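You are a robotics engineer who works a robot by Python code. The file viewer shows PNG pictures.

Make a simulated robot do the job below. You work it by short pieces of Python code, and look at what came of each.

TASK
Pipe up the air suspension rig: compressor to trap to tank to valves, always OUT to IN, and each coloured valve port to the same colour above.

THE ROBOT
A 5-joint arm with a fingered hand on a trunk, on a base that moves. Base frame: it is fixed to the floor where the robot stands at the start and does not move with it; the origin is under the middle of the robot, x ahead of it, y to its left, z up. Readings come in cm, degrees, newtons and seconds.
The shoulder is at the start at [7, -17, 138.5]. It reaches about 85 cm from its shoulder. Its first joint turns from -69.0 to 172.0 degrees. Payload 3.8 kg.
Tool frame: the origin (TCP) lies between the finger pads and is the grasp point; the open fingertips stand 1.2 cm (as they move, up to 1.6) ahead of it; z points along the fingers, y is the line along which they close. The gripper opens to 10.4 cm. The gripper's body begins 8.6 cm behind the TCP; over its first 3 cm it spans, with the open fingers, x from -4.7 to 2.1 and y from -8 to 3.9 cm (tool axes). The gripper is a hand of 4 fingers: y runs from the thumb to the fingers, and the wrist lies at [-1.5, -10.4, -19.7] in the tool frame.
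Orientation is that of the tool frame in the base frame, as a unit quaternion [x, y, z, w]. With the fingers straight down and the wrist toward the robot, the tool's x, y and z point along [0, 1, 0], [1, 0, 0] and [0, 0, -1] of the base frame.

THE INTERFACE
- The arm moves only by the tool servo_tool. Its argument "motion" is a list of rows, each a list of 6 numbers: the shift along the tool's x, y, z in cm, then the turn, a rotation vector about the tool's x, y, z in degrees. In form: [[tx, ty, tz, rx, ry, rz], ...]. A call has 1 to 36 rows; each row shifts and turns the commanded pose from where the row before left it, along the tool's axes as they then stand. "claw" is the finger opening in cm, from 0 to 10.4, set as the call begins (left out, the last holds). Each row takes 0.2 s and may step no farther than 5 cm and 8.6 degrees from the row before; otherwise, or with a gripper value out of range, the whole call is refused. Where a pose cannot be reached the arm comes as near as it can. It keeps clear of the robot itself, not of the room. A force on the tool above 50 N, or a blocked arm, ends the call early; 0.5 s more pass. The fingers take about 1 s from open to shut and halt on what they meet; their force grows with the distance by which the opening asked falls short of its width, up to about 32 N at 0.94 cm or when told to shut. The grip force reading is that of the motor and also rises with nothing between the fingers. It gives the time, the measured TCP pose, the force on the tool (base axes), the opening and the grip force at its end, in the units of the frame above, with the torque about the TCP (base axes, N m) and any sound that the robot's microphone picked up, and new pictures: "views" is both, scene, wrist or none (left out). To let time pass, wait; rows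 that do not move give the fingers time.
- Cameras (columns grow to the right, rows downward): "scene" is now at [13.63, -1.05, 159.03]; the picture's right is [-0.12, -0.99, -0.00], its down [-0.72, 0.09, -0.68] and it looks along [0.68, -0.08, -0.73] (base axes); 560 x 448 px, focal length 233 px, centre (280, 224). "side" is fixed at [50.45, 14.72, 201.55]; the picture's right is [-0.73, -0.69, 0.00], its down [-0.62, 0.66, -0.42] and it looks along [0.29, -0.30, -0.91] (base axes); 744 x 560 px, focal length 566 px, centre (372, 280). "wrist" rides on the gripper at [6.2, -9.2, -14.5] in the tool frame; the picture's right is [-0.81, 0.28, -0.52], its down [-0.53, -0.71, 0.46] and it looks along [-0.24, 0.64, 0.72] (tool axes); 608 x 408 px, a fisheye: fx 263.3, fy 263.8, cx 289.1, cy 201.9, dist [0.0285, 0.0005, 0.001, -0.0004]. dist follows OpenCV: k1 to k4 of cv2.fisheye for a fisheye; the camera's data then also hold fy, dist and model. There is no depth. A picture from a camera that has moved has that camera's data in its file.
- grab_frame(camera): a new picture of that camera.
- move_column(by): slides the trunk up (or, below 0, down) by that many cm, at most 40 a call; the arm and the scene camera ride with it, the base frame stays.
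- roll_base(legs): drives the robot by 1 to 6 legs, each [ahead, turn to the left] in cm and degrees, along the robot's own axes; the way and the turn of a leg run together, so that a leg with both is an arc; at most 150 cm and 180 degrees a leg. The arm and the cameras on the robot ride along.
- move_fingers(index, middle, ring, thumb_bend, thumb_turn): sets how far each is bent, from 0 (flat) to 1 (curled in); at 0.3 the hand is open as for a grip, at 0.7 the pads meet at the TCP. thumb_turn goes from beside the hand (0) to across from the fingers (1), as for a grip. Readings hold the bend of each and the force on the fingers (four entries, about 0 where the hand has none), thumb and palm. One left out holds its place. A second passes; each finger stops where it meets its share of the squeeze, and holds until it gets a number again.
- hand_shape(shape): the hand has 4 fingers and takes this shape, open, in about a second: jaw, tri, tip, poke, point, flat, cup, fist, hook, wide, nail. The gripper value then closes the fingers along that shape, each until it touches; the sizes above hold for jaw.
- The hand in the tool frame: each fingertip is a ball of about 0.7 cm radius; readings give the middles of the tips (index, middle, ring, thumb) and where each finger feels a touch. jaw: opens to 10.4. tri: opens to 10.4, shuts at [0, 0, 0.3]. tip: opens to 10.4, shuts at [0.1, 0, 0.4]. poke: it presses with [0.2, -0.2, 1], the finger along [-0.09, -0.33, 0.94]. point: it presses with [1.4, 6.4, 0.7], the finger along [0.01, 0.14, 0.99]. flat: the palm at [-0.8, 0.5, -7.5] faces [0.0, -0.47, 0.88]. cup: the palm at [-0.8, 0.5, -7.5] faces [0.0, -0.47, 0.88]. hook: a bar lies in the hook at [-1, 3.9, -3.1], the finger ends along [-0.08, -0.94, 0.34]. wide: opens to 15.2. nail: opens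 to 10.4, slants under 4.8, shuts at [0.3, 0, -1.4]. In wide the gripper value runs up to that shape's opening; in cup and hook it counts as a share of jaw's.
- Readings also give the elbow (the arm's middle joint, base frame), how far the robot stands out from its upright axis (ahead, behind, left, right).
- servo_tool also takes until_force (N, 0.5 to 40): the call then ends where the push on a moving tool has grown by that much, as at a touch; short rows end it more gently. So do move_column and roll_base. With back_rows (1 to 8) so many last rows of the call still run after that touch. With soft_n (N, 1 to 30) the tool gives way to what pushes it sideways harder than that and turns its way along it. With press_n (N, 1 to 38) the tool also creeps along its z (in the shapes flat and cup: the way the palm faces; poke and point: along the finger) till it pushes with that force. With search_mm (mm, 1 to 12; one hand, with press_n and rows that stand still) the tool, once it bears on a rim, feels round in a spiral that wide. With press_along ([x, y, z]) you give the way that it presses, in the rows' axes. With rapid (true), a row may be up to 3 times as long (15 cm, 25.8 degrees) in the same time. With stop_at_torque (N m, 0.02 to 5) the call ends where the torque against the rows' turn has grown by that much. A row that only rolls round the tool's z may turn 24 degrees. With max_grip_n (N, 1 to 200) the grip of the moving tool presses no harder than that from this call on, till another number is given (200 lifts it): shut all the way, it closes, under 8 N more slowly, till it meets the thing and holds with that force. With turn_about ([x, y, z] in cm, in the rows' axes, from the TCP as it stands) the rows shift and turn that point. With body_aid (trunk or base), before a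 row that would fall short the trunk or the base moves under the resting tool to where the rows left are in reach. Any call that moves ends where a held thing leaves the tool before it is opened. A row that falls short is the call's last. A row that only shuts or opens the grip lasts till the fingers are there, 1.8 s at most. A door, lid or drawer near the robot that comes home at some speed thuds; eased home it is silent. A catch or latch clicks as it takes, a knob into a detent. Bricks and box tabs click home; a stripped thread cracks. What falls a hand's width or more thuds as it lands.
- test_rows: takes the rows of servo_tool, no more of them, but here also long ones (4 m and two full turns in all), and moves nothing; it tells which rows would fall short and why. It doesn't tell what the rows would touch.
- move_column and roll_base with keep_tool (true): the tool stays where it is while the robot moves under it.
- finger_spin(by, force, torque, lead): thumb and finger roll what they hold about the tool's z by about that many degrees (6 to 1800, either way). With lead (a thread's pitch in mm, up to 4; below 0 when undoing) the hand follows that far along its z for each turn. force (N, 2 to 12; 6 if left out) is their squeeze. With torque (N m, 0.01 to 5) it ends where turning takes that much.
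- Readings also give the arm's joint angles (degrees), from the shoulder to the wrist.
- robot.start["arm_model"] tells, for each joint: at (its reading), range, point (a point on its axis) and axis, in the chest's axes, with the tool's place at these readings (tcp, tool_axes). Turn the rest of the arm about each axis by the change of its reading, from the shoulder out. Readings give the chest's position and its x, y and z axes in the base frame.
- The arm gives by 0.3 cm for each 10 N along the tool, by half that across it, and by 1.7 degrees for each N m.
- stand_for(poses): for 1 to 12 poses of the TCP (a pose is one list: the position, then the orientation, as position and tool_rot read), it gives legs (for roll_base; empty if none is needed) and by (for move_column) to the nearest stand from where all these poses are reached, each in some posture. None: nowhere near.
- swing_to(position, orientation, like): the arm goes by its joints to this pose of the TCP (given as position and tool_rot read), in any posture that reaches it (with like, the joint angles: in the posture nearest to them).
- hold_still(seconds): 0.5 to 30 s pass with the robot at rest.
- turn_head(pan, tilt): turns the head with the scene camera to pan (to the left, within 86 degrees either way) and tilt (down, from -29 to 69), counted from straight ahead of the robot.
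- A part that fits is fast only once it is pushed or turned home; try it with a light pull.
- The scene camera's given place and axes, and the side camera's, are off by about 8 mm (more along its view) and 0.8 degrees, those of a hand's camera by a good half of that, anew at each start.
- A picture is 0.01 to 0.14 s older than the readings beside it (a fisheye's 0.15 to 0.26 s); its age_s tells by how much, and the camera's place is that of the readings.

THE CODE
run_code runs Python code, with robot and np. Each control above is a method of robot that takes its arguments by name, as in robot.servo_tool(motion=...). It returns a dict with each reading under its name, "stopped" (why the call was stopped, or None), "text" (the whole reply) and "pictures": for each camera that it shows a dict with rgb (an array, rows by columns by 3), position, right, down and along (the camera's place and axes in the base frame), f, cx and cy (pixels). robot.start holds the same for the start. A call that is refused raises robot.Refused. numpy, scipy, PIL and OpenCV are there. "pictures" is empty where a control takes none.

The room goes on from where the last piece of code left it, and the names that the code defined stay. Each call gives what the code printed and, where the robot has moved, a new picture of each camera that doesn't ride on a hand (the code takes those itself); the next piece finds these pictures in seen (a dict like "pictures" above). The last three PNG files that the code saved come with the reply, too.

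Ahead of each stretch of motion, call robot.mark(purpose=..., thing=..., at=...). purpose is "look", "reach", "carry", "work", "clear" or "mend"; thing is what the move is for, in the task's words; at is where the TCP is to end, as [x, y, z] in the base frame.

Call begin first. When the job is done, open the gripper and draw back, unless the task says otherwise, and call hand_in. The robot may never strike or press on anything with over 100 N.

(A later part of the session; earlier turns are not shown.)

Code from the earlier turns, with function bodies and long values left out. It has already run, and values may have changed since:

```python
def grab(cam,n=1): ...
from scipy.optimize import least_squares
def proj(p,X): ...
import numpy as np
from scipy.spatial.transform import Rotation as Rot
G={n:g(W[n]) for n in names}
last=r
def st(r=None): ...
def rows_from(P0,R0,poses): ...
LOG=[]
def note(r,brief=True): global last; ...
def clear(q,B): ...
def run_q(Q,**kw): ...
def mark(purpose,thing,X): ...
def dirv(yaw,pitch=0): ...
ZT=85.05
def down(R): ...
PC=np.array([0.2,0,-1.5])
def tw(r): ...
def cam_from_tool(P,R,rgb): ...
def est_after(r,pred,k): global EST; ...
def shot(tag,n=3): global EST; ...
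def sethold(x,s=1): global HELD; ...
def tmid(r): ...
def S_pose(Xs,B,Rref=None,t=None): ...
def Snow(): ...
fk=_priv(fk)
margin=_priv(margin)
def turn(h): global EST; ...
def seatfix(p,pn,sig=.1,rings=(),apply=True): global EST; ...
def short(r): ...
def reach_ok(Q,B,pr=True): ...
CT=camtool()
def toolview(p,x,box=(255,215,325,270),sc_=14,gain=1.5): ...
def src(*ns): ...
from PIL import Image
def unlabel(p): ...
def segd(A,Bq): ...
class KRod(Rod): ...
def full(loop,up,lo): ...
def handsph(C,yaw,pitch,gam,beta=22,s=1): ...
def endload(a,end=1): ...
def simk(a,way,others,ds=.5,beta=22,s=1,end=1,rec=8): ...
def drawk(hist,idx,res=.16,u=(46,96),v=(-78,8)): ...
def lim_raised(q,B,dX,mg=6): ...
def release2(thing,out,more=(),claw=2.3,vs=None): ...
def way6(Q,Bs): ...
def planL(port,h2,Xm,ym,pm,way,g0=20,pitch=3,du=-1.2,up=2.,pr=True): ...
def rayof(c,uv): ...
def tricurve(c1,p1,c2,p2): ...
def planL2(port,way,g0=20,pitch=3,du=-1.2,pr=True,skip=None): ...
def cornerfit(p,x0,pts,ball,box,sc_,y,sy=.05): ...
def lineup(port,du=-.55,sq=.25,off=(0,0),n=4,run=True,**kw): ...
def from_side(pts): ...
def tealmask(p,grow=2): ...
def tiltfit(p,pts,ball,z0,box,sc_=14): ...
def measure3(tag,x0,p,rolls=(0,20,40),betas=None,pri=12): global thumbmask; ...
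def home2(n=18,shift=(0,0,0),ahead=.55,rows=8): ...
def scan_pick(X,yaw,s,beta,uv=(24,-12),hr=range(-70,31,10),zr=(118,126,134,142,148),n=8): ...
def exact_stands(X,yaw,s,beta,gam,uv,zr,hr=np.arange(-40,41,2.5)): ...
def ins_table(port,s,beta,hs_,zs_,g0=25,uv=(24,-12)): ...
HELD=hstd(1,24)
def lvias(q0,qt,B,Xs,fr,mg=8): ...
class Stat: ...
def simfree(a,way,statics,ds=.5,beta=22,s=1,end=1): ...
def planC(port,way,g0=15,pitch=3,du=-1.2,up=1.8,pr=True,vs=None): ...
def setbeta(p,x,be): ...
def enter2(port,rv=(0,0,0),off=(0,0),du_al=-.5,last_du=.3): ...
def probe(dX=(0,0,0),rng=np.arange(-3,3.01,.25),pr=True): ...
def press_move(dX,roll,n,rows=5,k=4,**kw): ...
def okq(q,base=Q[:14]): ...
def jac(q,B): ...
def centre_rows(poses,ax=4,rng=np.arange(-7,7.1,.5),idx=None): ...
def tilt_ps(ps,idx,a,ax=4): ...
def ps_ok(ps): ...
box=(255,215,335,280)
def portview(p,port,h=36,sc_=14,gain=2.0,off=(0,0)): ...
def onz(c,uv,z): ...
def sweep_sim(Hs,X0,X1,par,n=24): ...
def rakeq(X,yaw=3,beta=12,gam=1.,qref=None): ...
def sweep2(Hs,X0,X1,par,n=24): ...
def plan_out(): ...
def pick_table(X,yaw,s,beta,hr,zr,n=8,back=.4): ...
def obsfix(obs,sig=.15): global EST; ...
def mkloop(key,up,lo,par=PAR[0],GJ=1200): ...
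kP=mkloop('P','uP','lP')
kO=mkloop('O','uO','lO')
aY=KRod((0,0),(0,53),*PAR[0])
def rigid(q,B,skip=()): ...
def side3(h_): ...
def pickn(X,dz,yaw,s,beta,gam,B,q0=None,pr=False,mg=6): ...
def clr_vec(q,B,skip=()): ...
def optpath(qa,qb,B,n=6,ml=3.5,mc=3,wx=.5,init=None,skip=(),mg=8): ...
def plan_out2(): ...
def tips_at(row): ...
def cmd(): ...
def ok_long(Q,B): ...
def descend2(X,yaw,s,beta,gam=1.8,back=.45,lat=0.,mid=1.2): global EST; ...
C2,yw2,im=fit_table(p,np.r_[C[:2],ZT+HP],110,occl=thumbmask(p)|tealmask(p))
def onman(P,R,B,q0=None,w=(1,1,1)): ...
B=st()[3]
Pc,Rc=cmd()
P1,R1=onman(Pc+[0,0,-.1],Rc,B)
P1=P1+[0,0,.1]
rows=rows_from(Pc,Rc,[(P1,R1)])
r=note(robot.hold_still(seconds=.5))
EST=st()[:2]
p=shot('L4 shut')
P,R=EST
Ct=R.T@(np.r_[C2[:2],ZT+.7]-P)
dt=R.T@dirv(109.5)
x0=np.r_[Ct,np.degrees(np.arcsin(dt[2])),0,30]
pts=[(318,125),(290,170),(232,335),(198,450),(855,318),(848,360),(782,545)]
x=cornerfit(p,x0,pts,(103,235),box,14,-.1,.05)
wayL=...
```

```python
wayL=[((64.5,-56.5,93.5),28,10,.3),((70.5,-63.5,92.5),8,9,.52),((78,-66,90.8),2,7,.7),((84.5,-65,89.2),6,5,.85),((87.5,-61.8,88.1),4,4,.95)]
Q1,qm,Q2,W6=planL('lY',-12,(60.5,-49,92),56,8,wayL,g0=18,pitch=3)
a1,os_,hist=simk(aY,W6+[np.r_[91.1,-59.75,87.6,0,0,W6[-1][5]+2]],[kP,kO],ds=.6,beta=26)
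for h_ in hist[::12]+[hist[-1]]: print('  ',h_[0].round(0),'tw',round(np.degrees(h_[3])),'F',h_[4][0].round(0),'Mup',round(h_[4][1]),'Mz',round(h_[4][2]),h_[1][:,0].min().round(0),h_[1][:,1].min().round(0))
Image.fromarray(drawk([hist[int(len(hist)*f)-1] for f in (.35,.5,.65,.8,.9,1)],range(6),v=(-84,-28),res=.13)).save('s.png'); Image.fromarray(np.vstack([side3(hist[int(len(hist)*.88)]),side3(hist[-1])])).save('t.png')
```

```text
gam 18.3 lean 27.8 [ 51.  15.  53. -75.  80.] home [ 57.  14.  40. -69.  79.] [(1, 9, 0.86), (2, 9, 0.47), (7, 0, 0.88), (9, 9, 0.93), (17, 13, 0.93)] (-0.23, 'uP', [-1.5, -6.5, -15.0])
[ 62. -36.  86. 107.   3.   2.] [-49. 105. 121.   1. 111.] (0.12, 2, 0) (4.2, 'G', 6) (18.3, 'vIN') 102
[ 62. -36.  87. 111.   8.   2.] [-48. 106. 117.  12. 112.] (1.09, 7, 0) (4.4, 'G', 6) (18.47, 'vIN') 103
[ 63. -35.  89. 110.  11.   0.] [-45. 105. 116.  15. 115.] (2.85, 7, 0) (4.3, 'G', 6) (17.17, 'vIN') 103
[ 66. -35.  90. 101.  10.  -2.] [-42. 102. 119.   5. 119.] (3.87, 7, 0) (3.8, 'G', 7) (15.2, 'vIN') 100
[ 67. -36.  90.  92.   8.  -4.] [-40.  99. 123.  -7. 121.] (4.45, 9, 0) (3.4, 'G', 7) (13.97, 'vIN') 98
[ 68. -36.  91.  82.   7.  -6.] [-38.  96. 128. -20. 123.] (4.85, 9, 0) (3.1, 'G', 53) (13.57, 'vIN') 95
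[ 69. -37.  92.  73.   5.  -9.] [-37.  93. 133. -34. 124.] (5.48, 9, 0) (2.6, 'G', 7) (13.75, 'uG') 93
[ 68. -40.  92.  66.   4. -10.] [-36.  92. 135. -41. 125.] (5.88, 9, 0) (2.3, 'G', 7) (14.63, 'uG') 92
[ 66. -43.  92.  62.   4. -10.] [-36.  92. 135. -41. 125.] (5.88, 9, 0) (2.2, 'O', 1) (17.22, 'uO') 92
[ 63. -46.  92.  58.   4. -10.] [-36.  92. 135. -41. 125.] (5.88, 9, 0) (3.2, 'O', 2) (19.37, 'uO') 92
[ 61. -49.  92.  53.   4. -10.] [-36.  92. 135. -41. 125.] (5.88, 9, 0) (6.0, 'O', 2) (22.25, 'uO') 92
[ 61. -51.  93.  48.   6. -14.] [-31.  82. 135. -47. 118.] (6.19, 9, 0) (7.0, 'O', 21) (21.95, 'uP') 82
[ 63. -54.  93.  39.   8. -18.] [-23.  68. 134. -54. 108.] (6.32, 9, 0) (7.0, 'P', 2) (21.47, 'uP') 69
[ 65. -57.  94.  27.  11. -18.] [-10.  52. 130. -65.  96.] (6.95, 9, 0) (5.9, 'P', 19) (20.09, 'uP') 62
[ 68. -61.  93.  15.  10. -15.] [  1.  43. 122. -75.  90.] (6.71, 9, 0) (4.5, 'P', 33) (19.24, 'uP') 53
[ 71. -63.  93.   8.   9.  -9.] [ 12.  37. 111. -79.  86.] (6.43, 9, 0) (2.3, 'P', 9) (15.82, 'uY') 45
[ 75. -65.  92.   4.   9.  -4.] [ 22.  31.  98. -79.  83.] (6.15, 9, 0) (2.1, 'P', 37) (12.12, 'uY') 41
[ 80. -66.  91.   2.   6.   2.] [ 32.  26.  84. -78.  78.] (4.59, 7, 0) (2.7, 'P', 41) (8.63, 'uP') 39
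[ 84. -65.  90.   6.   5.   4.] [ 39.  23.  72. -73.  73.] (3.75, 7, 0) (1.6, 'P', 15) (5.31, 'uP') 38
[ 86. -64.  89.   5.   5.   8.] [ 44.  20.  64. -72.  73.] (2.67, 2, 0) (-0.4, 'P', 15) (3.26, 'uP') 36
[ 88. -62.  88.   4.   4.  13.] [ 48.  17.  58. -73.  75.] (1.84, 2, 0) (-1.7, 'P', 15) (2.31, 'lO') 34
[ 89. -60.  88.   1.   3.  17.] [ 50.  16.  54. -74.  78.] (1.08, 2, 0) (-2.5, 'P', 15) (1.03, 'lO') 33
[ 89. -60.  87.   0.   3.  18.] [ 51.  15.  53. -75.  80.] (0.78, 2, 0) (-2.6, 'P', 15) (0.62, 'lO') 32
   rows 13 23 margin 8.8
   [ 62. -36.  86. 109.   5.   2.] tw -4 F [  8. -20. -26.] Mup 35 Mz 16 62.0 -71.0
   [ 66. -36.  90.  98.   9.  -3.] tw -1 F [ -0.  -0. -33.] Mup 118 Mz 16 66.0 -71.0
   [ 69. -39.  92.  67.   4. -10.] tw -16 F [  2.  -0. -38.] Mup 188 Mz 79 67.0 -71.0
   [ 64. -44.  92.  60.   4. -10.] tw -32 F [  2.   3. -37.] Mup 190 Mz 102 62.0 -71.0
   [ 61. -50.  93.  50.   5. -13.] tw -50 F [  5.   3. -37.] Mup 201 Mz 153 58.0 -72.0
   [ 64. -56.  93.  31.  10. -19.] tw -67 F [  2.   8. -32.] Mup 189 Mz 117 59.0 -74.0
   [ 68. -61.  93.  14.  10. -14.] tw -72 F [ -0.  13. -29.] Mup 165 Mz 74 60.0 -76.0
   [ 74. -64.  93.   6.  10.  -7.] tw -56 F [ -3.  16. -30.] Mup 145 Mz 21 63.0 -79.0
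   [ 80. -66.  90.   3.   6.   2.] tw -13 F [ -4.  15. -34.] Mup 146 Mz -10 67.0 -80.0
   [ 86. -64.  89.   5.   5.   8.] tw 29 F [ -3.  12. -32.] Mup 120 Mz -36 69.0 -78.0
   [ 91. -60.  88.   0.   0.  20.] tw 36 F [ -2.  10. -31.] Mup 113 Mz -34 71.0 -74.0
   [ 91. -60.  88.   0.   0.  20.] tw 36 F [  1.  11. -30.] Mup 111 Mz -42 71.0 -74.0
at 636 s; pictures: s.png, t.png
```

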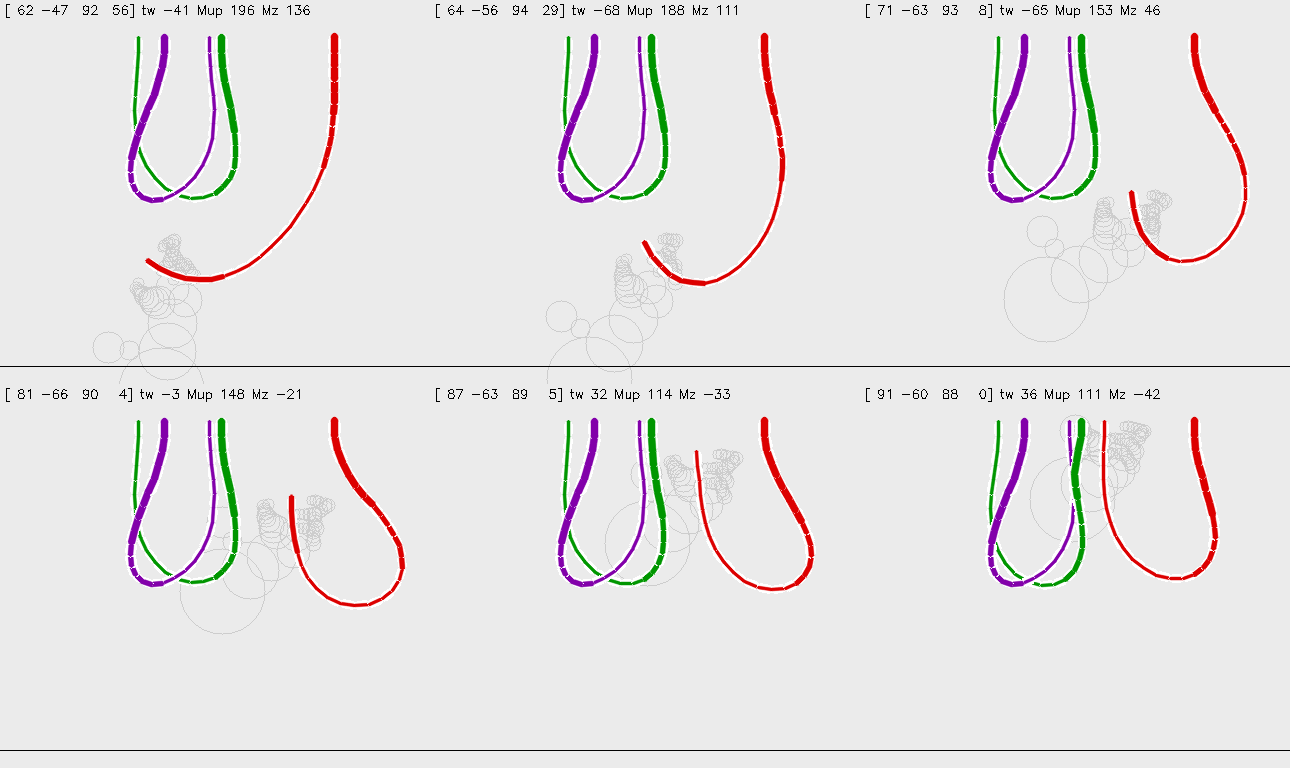

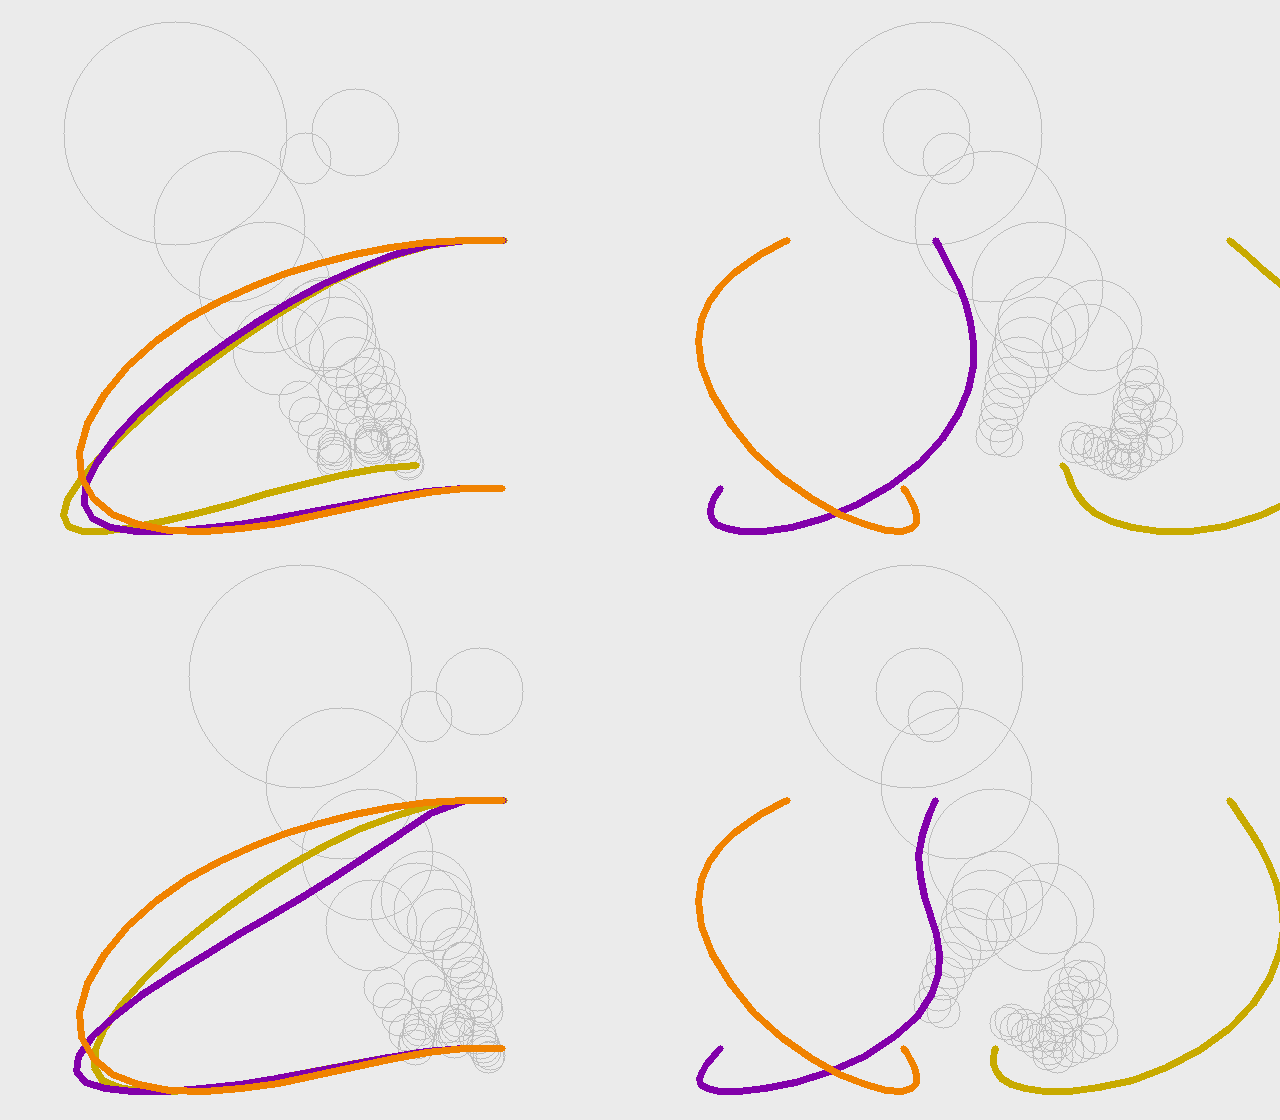

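```python
EST=cmd()
Q1,qm,Q2,W6=planL('lY',-12,(59.5,-48.5,91.5),56,8,wayL,g0=18,pitch=3,pr=False); B=st()[3]; print([round(margin(q)) for q in Q1],[round(clear(q,B)[0],1) for q in Q1]); assert reach_ok(Q1,B)
mark('carry','yellow hose plug to the yellow valve port',G['lY']+[-3,0,-1.2])
r=run_q(Q1); tw(r); assert not r['stopped'] and not short(r) and r['grip_width']>.45
r=turn(-12); tw(r)
p=shot('lY mid'); Image.fromarray(toolview(p,HELD['x'],box,14,gain=1.2)).save('t.png')
```

```text
cmd-EST [ 0.01 -0.12  0.09] [-0.04 -0.    0.19]
   gam 18.3 lean 27.8 [ 51.  15.  53. -75.  80.] home [ 57.  14.  40. -69.  79.] [(1, 9, 0.86), (2, 9, 0.47), (7, 0, 0.88), (9, 9, 0.93), (17, 13, 0.93)] (-0.23, 'uP', [-1.5, -6.5, -15.0])
   rows 12 23 margin 7.2
[18, 18, 20, 22, 23, 23, 20, 18, 15, 13, 10, 7] [0.6, 1.2, 2.2, 3.0, 3.4, 3.7, 3.9, 4.1, 4.3, 4.6, 5.0, 5.4]
t=639.3 stop=None P=[ 68.23 -37.94  89.84] q=[-37.4  92.6 136.7 -43.5 125.3] B=[ 23.96 -12.03   2.64 119.3 ] F=[-0.5 -0.4 -0.6] w=0.79 gf=14.7 {'touch': [[0.38, 0.47, -1.38], None, None, [0.29, -0.88, -1.39]], "joints allow a turn about the tool's z of": [0.0, 0.0]}
   err [ 0.12 -0.06 -0.13] [ 0.11  0.   -0.25]
   touch w [array([ 68.36, -38.31,  91.29]), None, None, array([ 67.09, -37.91,  91.06])] balls [array([ 68.91, -38.52,  91.4 ]), array([ 66.68, -37.88,  91.2 ])] ff [12.2, 0.0, 0.1, 0.0, 12.3, 0.0]
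base -14.6 (5.33, 9, 0)
t=640.8 stop=None P=[ 60.13 -48.39  89.93] q=[-37.3  92.9 136.7 -43.4 125.5] B=[ 23.94 -12.03 -12.2  119.26] F=[-1.  -0.1  0.2] w=0.79 gf=14.5 {'touch': [[0.43, 0.52, -1.52], None, None, [0.28, -0.78, -1.4]]}
   touch w [array([ 60.17, -48.81,  91.54]), None, None, array([ 59.1 , -48.14,  91.17])] balls [array([ 60.64, -49.12,  91.49]), array([ 58.65, -47.94,  91.29])] ff [12.0, 0.0, 0.1, 0.0, 12.0, 0.0]
at 641 s; pictures: scene, side, t.png
```

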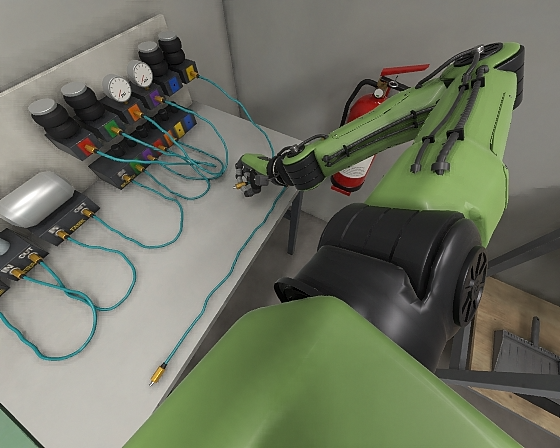

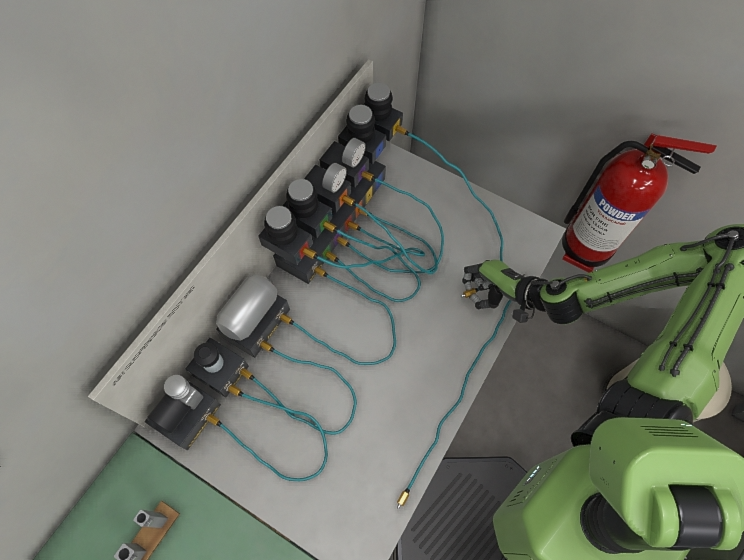

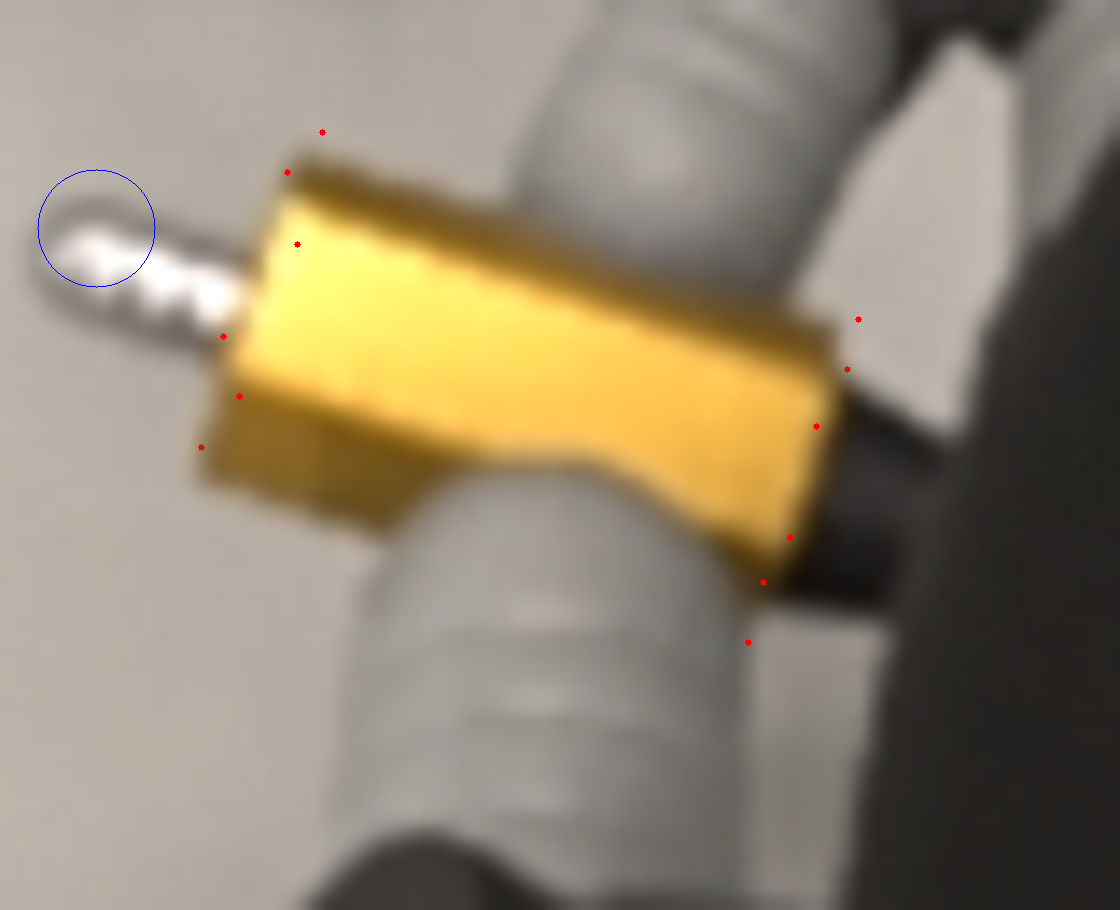

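```python
pts=[(302,148),(280,198),(230,372),(195,480),(838,325),(832,385),(778,575)]
x=cornerfit(p,HELD['x'],pts,(92,258),box,14,-.13,.05); sethold(x,1)
EST=cmd(); Q2,W6=planL2('lY',wayL,g0=18,pitch=4,pr=False); B=st()[3]
assert reach_ok(Q2,B) and min(clear(q,B)[0] for q in Q2)>.5; print([rigid(q,B) for q in Q2[-5:]])
r=run_q(Q2+[Q2[-1]]); tw(r)
p=shot('lY front'); Image.fromarray(toolview(p,HELD['x'],box,14,gain=1.4)).save('t.png'); Image.fromarray(p['rgb']).resize((1216,816)).save('w.png')
```

```text
cornerfit [ 0.62 -0.09 -1.3  22.48 -0.97 36.12] cost 5.5 sd [0.03 0.04 0.07 1.81 1.16 2.11]
   cmd-EST [ 0.02  0.02 -0.11] [0.03 0.01 0.01]
   gam 20.6 lean 26.2 [ 54.  15.  49. -76.  80.] home [ 61.  14.  33. -69.  80.] [(2, 9, 0.61), (9, 9, 0.79), (17, 13, 0.16)] (-0.56, 'uP', [-1.5, -6.5, -15.0])
   rows 24 margin 7.3 (0.77, 2, 0)
[[], [], [], [], [(1.04, 'lO', 9)]]
t=646.6 stop=None P=[ 89.04 -59.3   86.07] q=[ 53.4  14.9  49.2 -76.8  80.2] B=[ 23.96 -12.03 -12.18 119.27] F=[ 0.1 -1.4  0.3] w=0.71 gf=14.3 {'touch': [[0.38, 0.46, -1.4], None, None, [0.31, -0.82, -1.48]], "joints allow a turn about the tool's z of": [0.0, 0.0]}
   err [0.03 0.04 0.01] [0.01 0.17 0.16]
   touch w [array([ 88.77, -60.23,  87.24]), None, None, array([ 88.66, -59.05,  87.73])] balls [array([ 88.83, -60.64,  87.12]), array([ 88.7 , -58.62,  87.92])] ff [11.8, 0.1, 0.1, 0.0, 11.5, 0.1]
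at 647 s; pictures: scene, side, t.png, w.png
```

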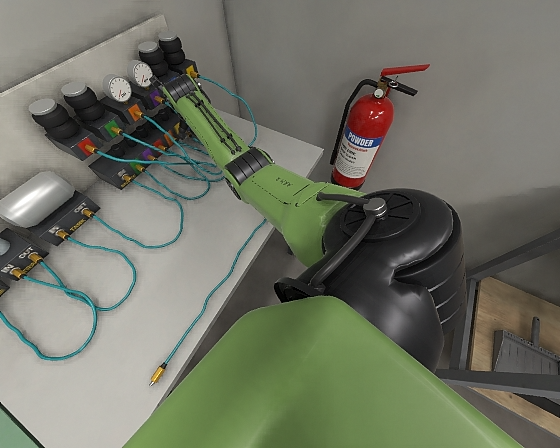

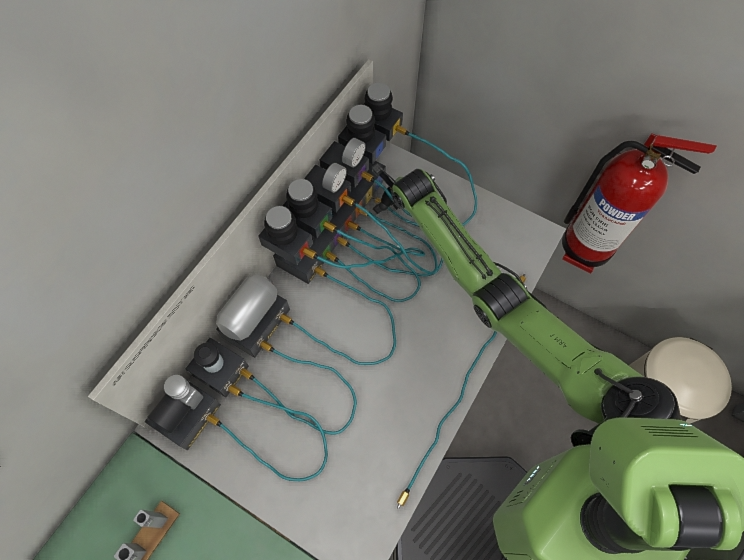

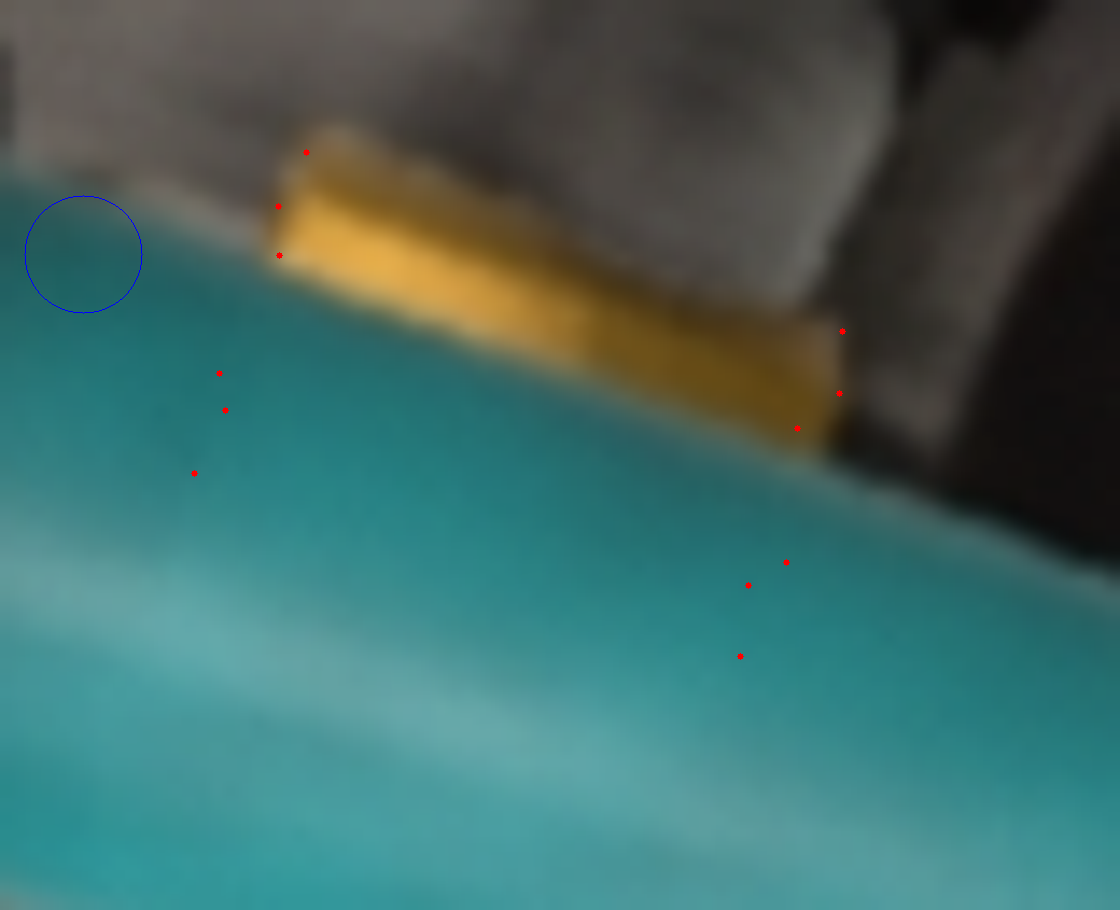

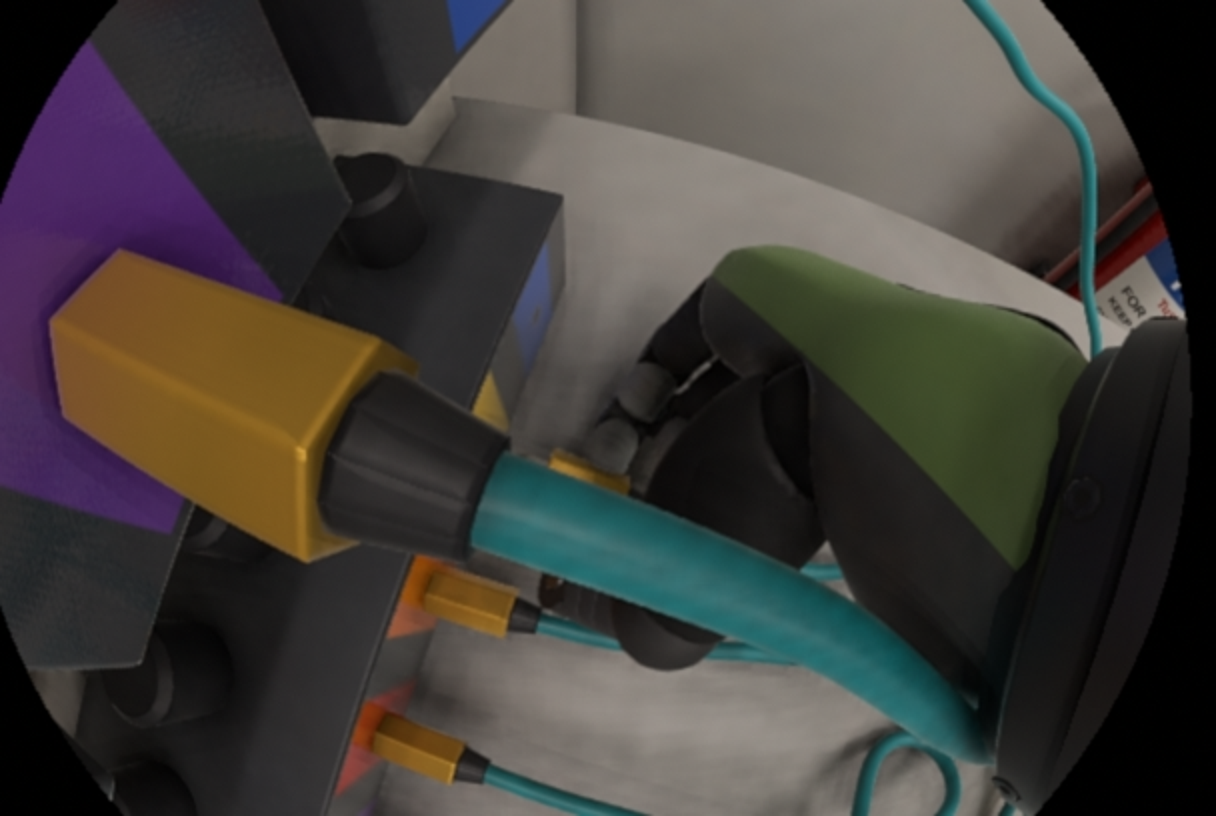

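```python
p2=grab('wrist',12); p2.pop('raw',None)
ims=seatfix(unlabel(p),['lO','lR'],rings=['lB'],apply=False); Image.fromarray(np.hstack(ims)).save('f.png')
im,o0=portview(p2,'lB',h=40,sc_=12,gain=2.6,off=(-6,22)); Image.fromarray(im).save('w.png')
Image.fromarray(toolview(p2,HELD['x'],(265,218,325,256),20,gain=2.4)).save('t.png')
def sight(P,R,X):
    c=P+R@CT['position']; t=(c[2]-100)/(c[2]-X[2]); return (c+(X-c)*t-G['uP']).round(2)
print(sight(*EST,Snow()),sight(*EST,G['lY']))
for du in (-.9,-.55,-.25,.2,.75):
    o=S_pose(G['lY']+[du,0,0],B); print(du,sight(o['P'],o['R'],G['lY']+[du,0,0]),sight(o['P'],o['R'],G['lY']),np.degrees(np.arcsin(-o['R'][2,1])).round(1),o['x'].round(1))
```

```text
seat lO [-0.19 -0.29 -0.06] roll -23 cost 2.37
   seat lR [-0.16 -0.21 -0.12] roll -4 cost 1.55
   port lB [268.2 158.4] 0.59 [ 0.   -0.65 -0.84]
   seatfix [0.17 0.25 0.04]
[-3.66 -0.42  0.  ] [-3.4  -0.43  0.  ]
-0.9 [-3.09 -0.59  0.  ] [-2.93 -0.59  0.  ] 21.0 [ 0.5 -0.   0. ]
-0.55 [-2.75 -0.66  0.  ] [-2.65 -0.66  0.  ] 21.3 [ 0.8 -0.   0. ]
-0.25 [-2.45 -0.72  0.  ] [-2.4  -0.72  0.  ] 21.6 [ 1.  -0.1  0.1]
0.2 [-2.   -0.81  0.  ] [-2.04 -0.81  0.  ] 22.0 [ 1.5 -0.1  0.1]
0.75 [-1.46 -0.94  0.  ] [-1.59 -0.94  0.  ] 22.6 [ 2.  -0.1  0.1]
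at 647 s; pictures: f.png, w.png, t.png
```

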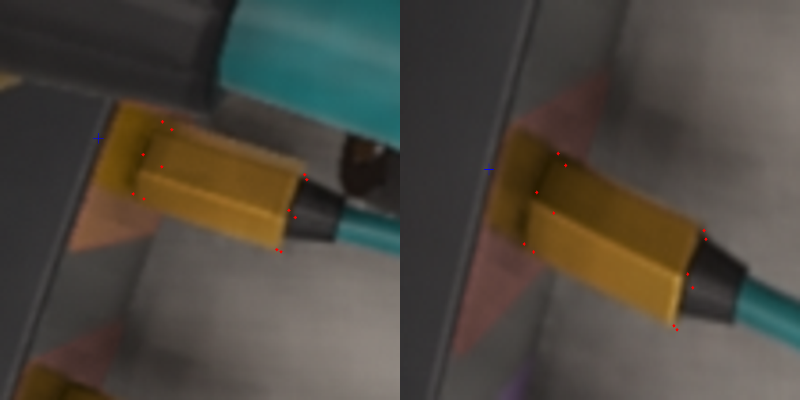

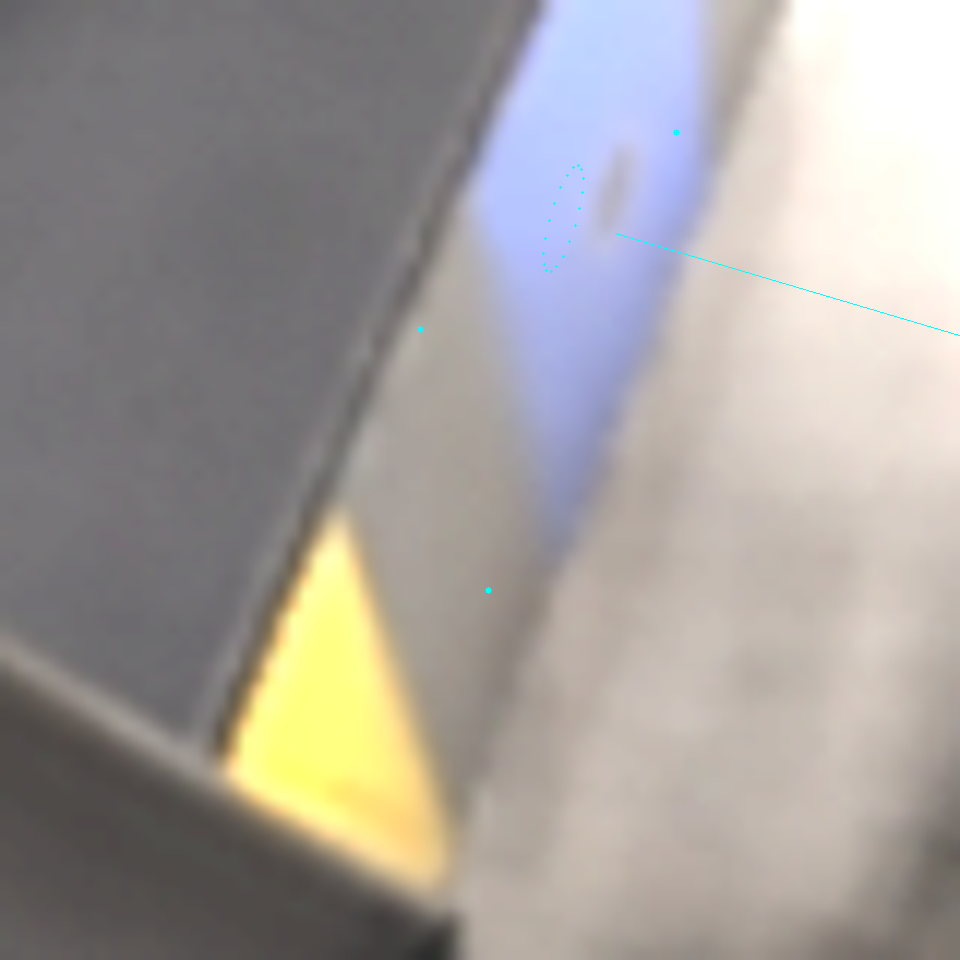

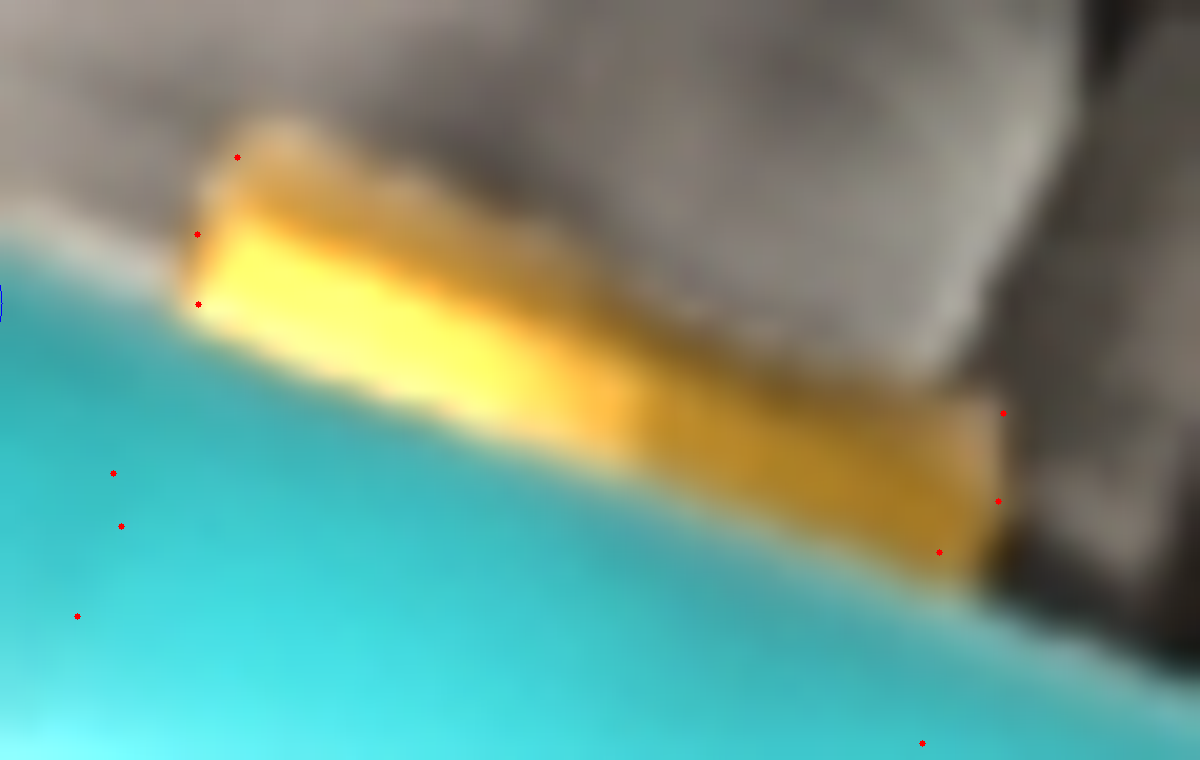

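```python
c=cam_from_tool(*EST,None)
obsfix([(G['lB'],np.array([614,190])/12+o0),(G['lO']-[1.22,0,0],proj(c,G['lO']-[1.22,0,0]+[-.19,-.29,-.06])),(G['lR']-[1.22,0,0],proj(c,G['lR']-[1.22,0,0]+[-.16,-.21,-.12]))])
x=cornerfit(p,HELD['x'],[(272,112),(222,195),(1003,392),(1000,492)],None,(265,218),20,-.13,.04)
x=np.r_[x[:3]*.5+HELD['x'][:3]*.5,21,x[4],x[5]]; print(x); sethold(x,1); print(Snow()-G['lY'],EST[1]@HELD['d'])
mark('work','yellow hose plug into the yellow valve port',G['lY']+[-1,0.4,-1.4])
r=lineup('lY',du=-.6,sq=0.01,n=3)
p=shot('lY lined'); p2=grab('wrist',12); p2.pop('raw',None)
Image.fromarray(toolview(p2,HELD['x'],(245,205,325,265),14,gain=2.2)).save('t.png'); Image.fromarray(p['rgb']).resize((1216,816)).save('w.png')
```

```text
obsfix [0.19 0.27 0.01]
   cornerfit [ 0.7  -0.1  -1.45 19.36 -0.07 34.68] cost 3.0 sd [0.03 0.04 0.06 2.5  1.72 2.85]
[ 0.66 -0.1  -1.38 21.   -0.07 34.68]
[-1.27  0.26  0.12] [ 1.   -0.02  0.09]
   end [ 0.8 -0.   0. ] dir [ 1.   -0.02  0.09] lean 26.0 gam 21.3 [(2, 0, 0.64)] (0.55, 'uP') | entered [(2, 0, 0.6), (17, 13, 0.69)] (-0.15, 'uP')
t=648.6 stop=None P=[ 89.64 -59.57  86.15] q=[ 55.5  14.8  44.8 -74.6  80.2] B=[ 23.96 -12.02 -12.17 119.27] F=[0.6 0.2 1. ] w=0.65 gf=14.4 {'touch': [[0.44, 0.56, -1.53], None, None, [0.39, -0.69, -1.46]], "joints allow a turn about the tool's z of": [0.0, 0.0]}
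   err [-0.22 -0.32  0.18] [-0.21 -0.13 -0.31]
   touch w [array([ 89.36, -60.66,  87.41]), None, None, array([ 89.34, -59.46,  87.78])] balls [array([ 89.42, -60.91,  87.19]), array([ 89.2 , -59.08,  87.99])] ff [16.2, 0.0, 0.1, 0.0, 16.2, 0.0]
at 649 s; pictures: scene, side, t.png, w.png
```

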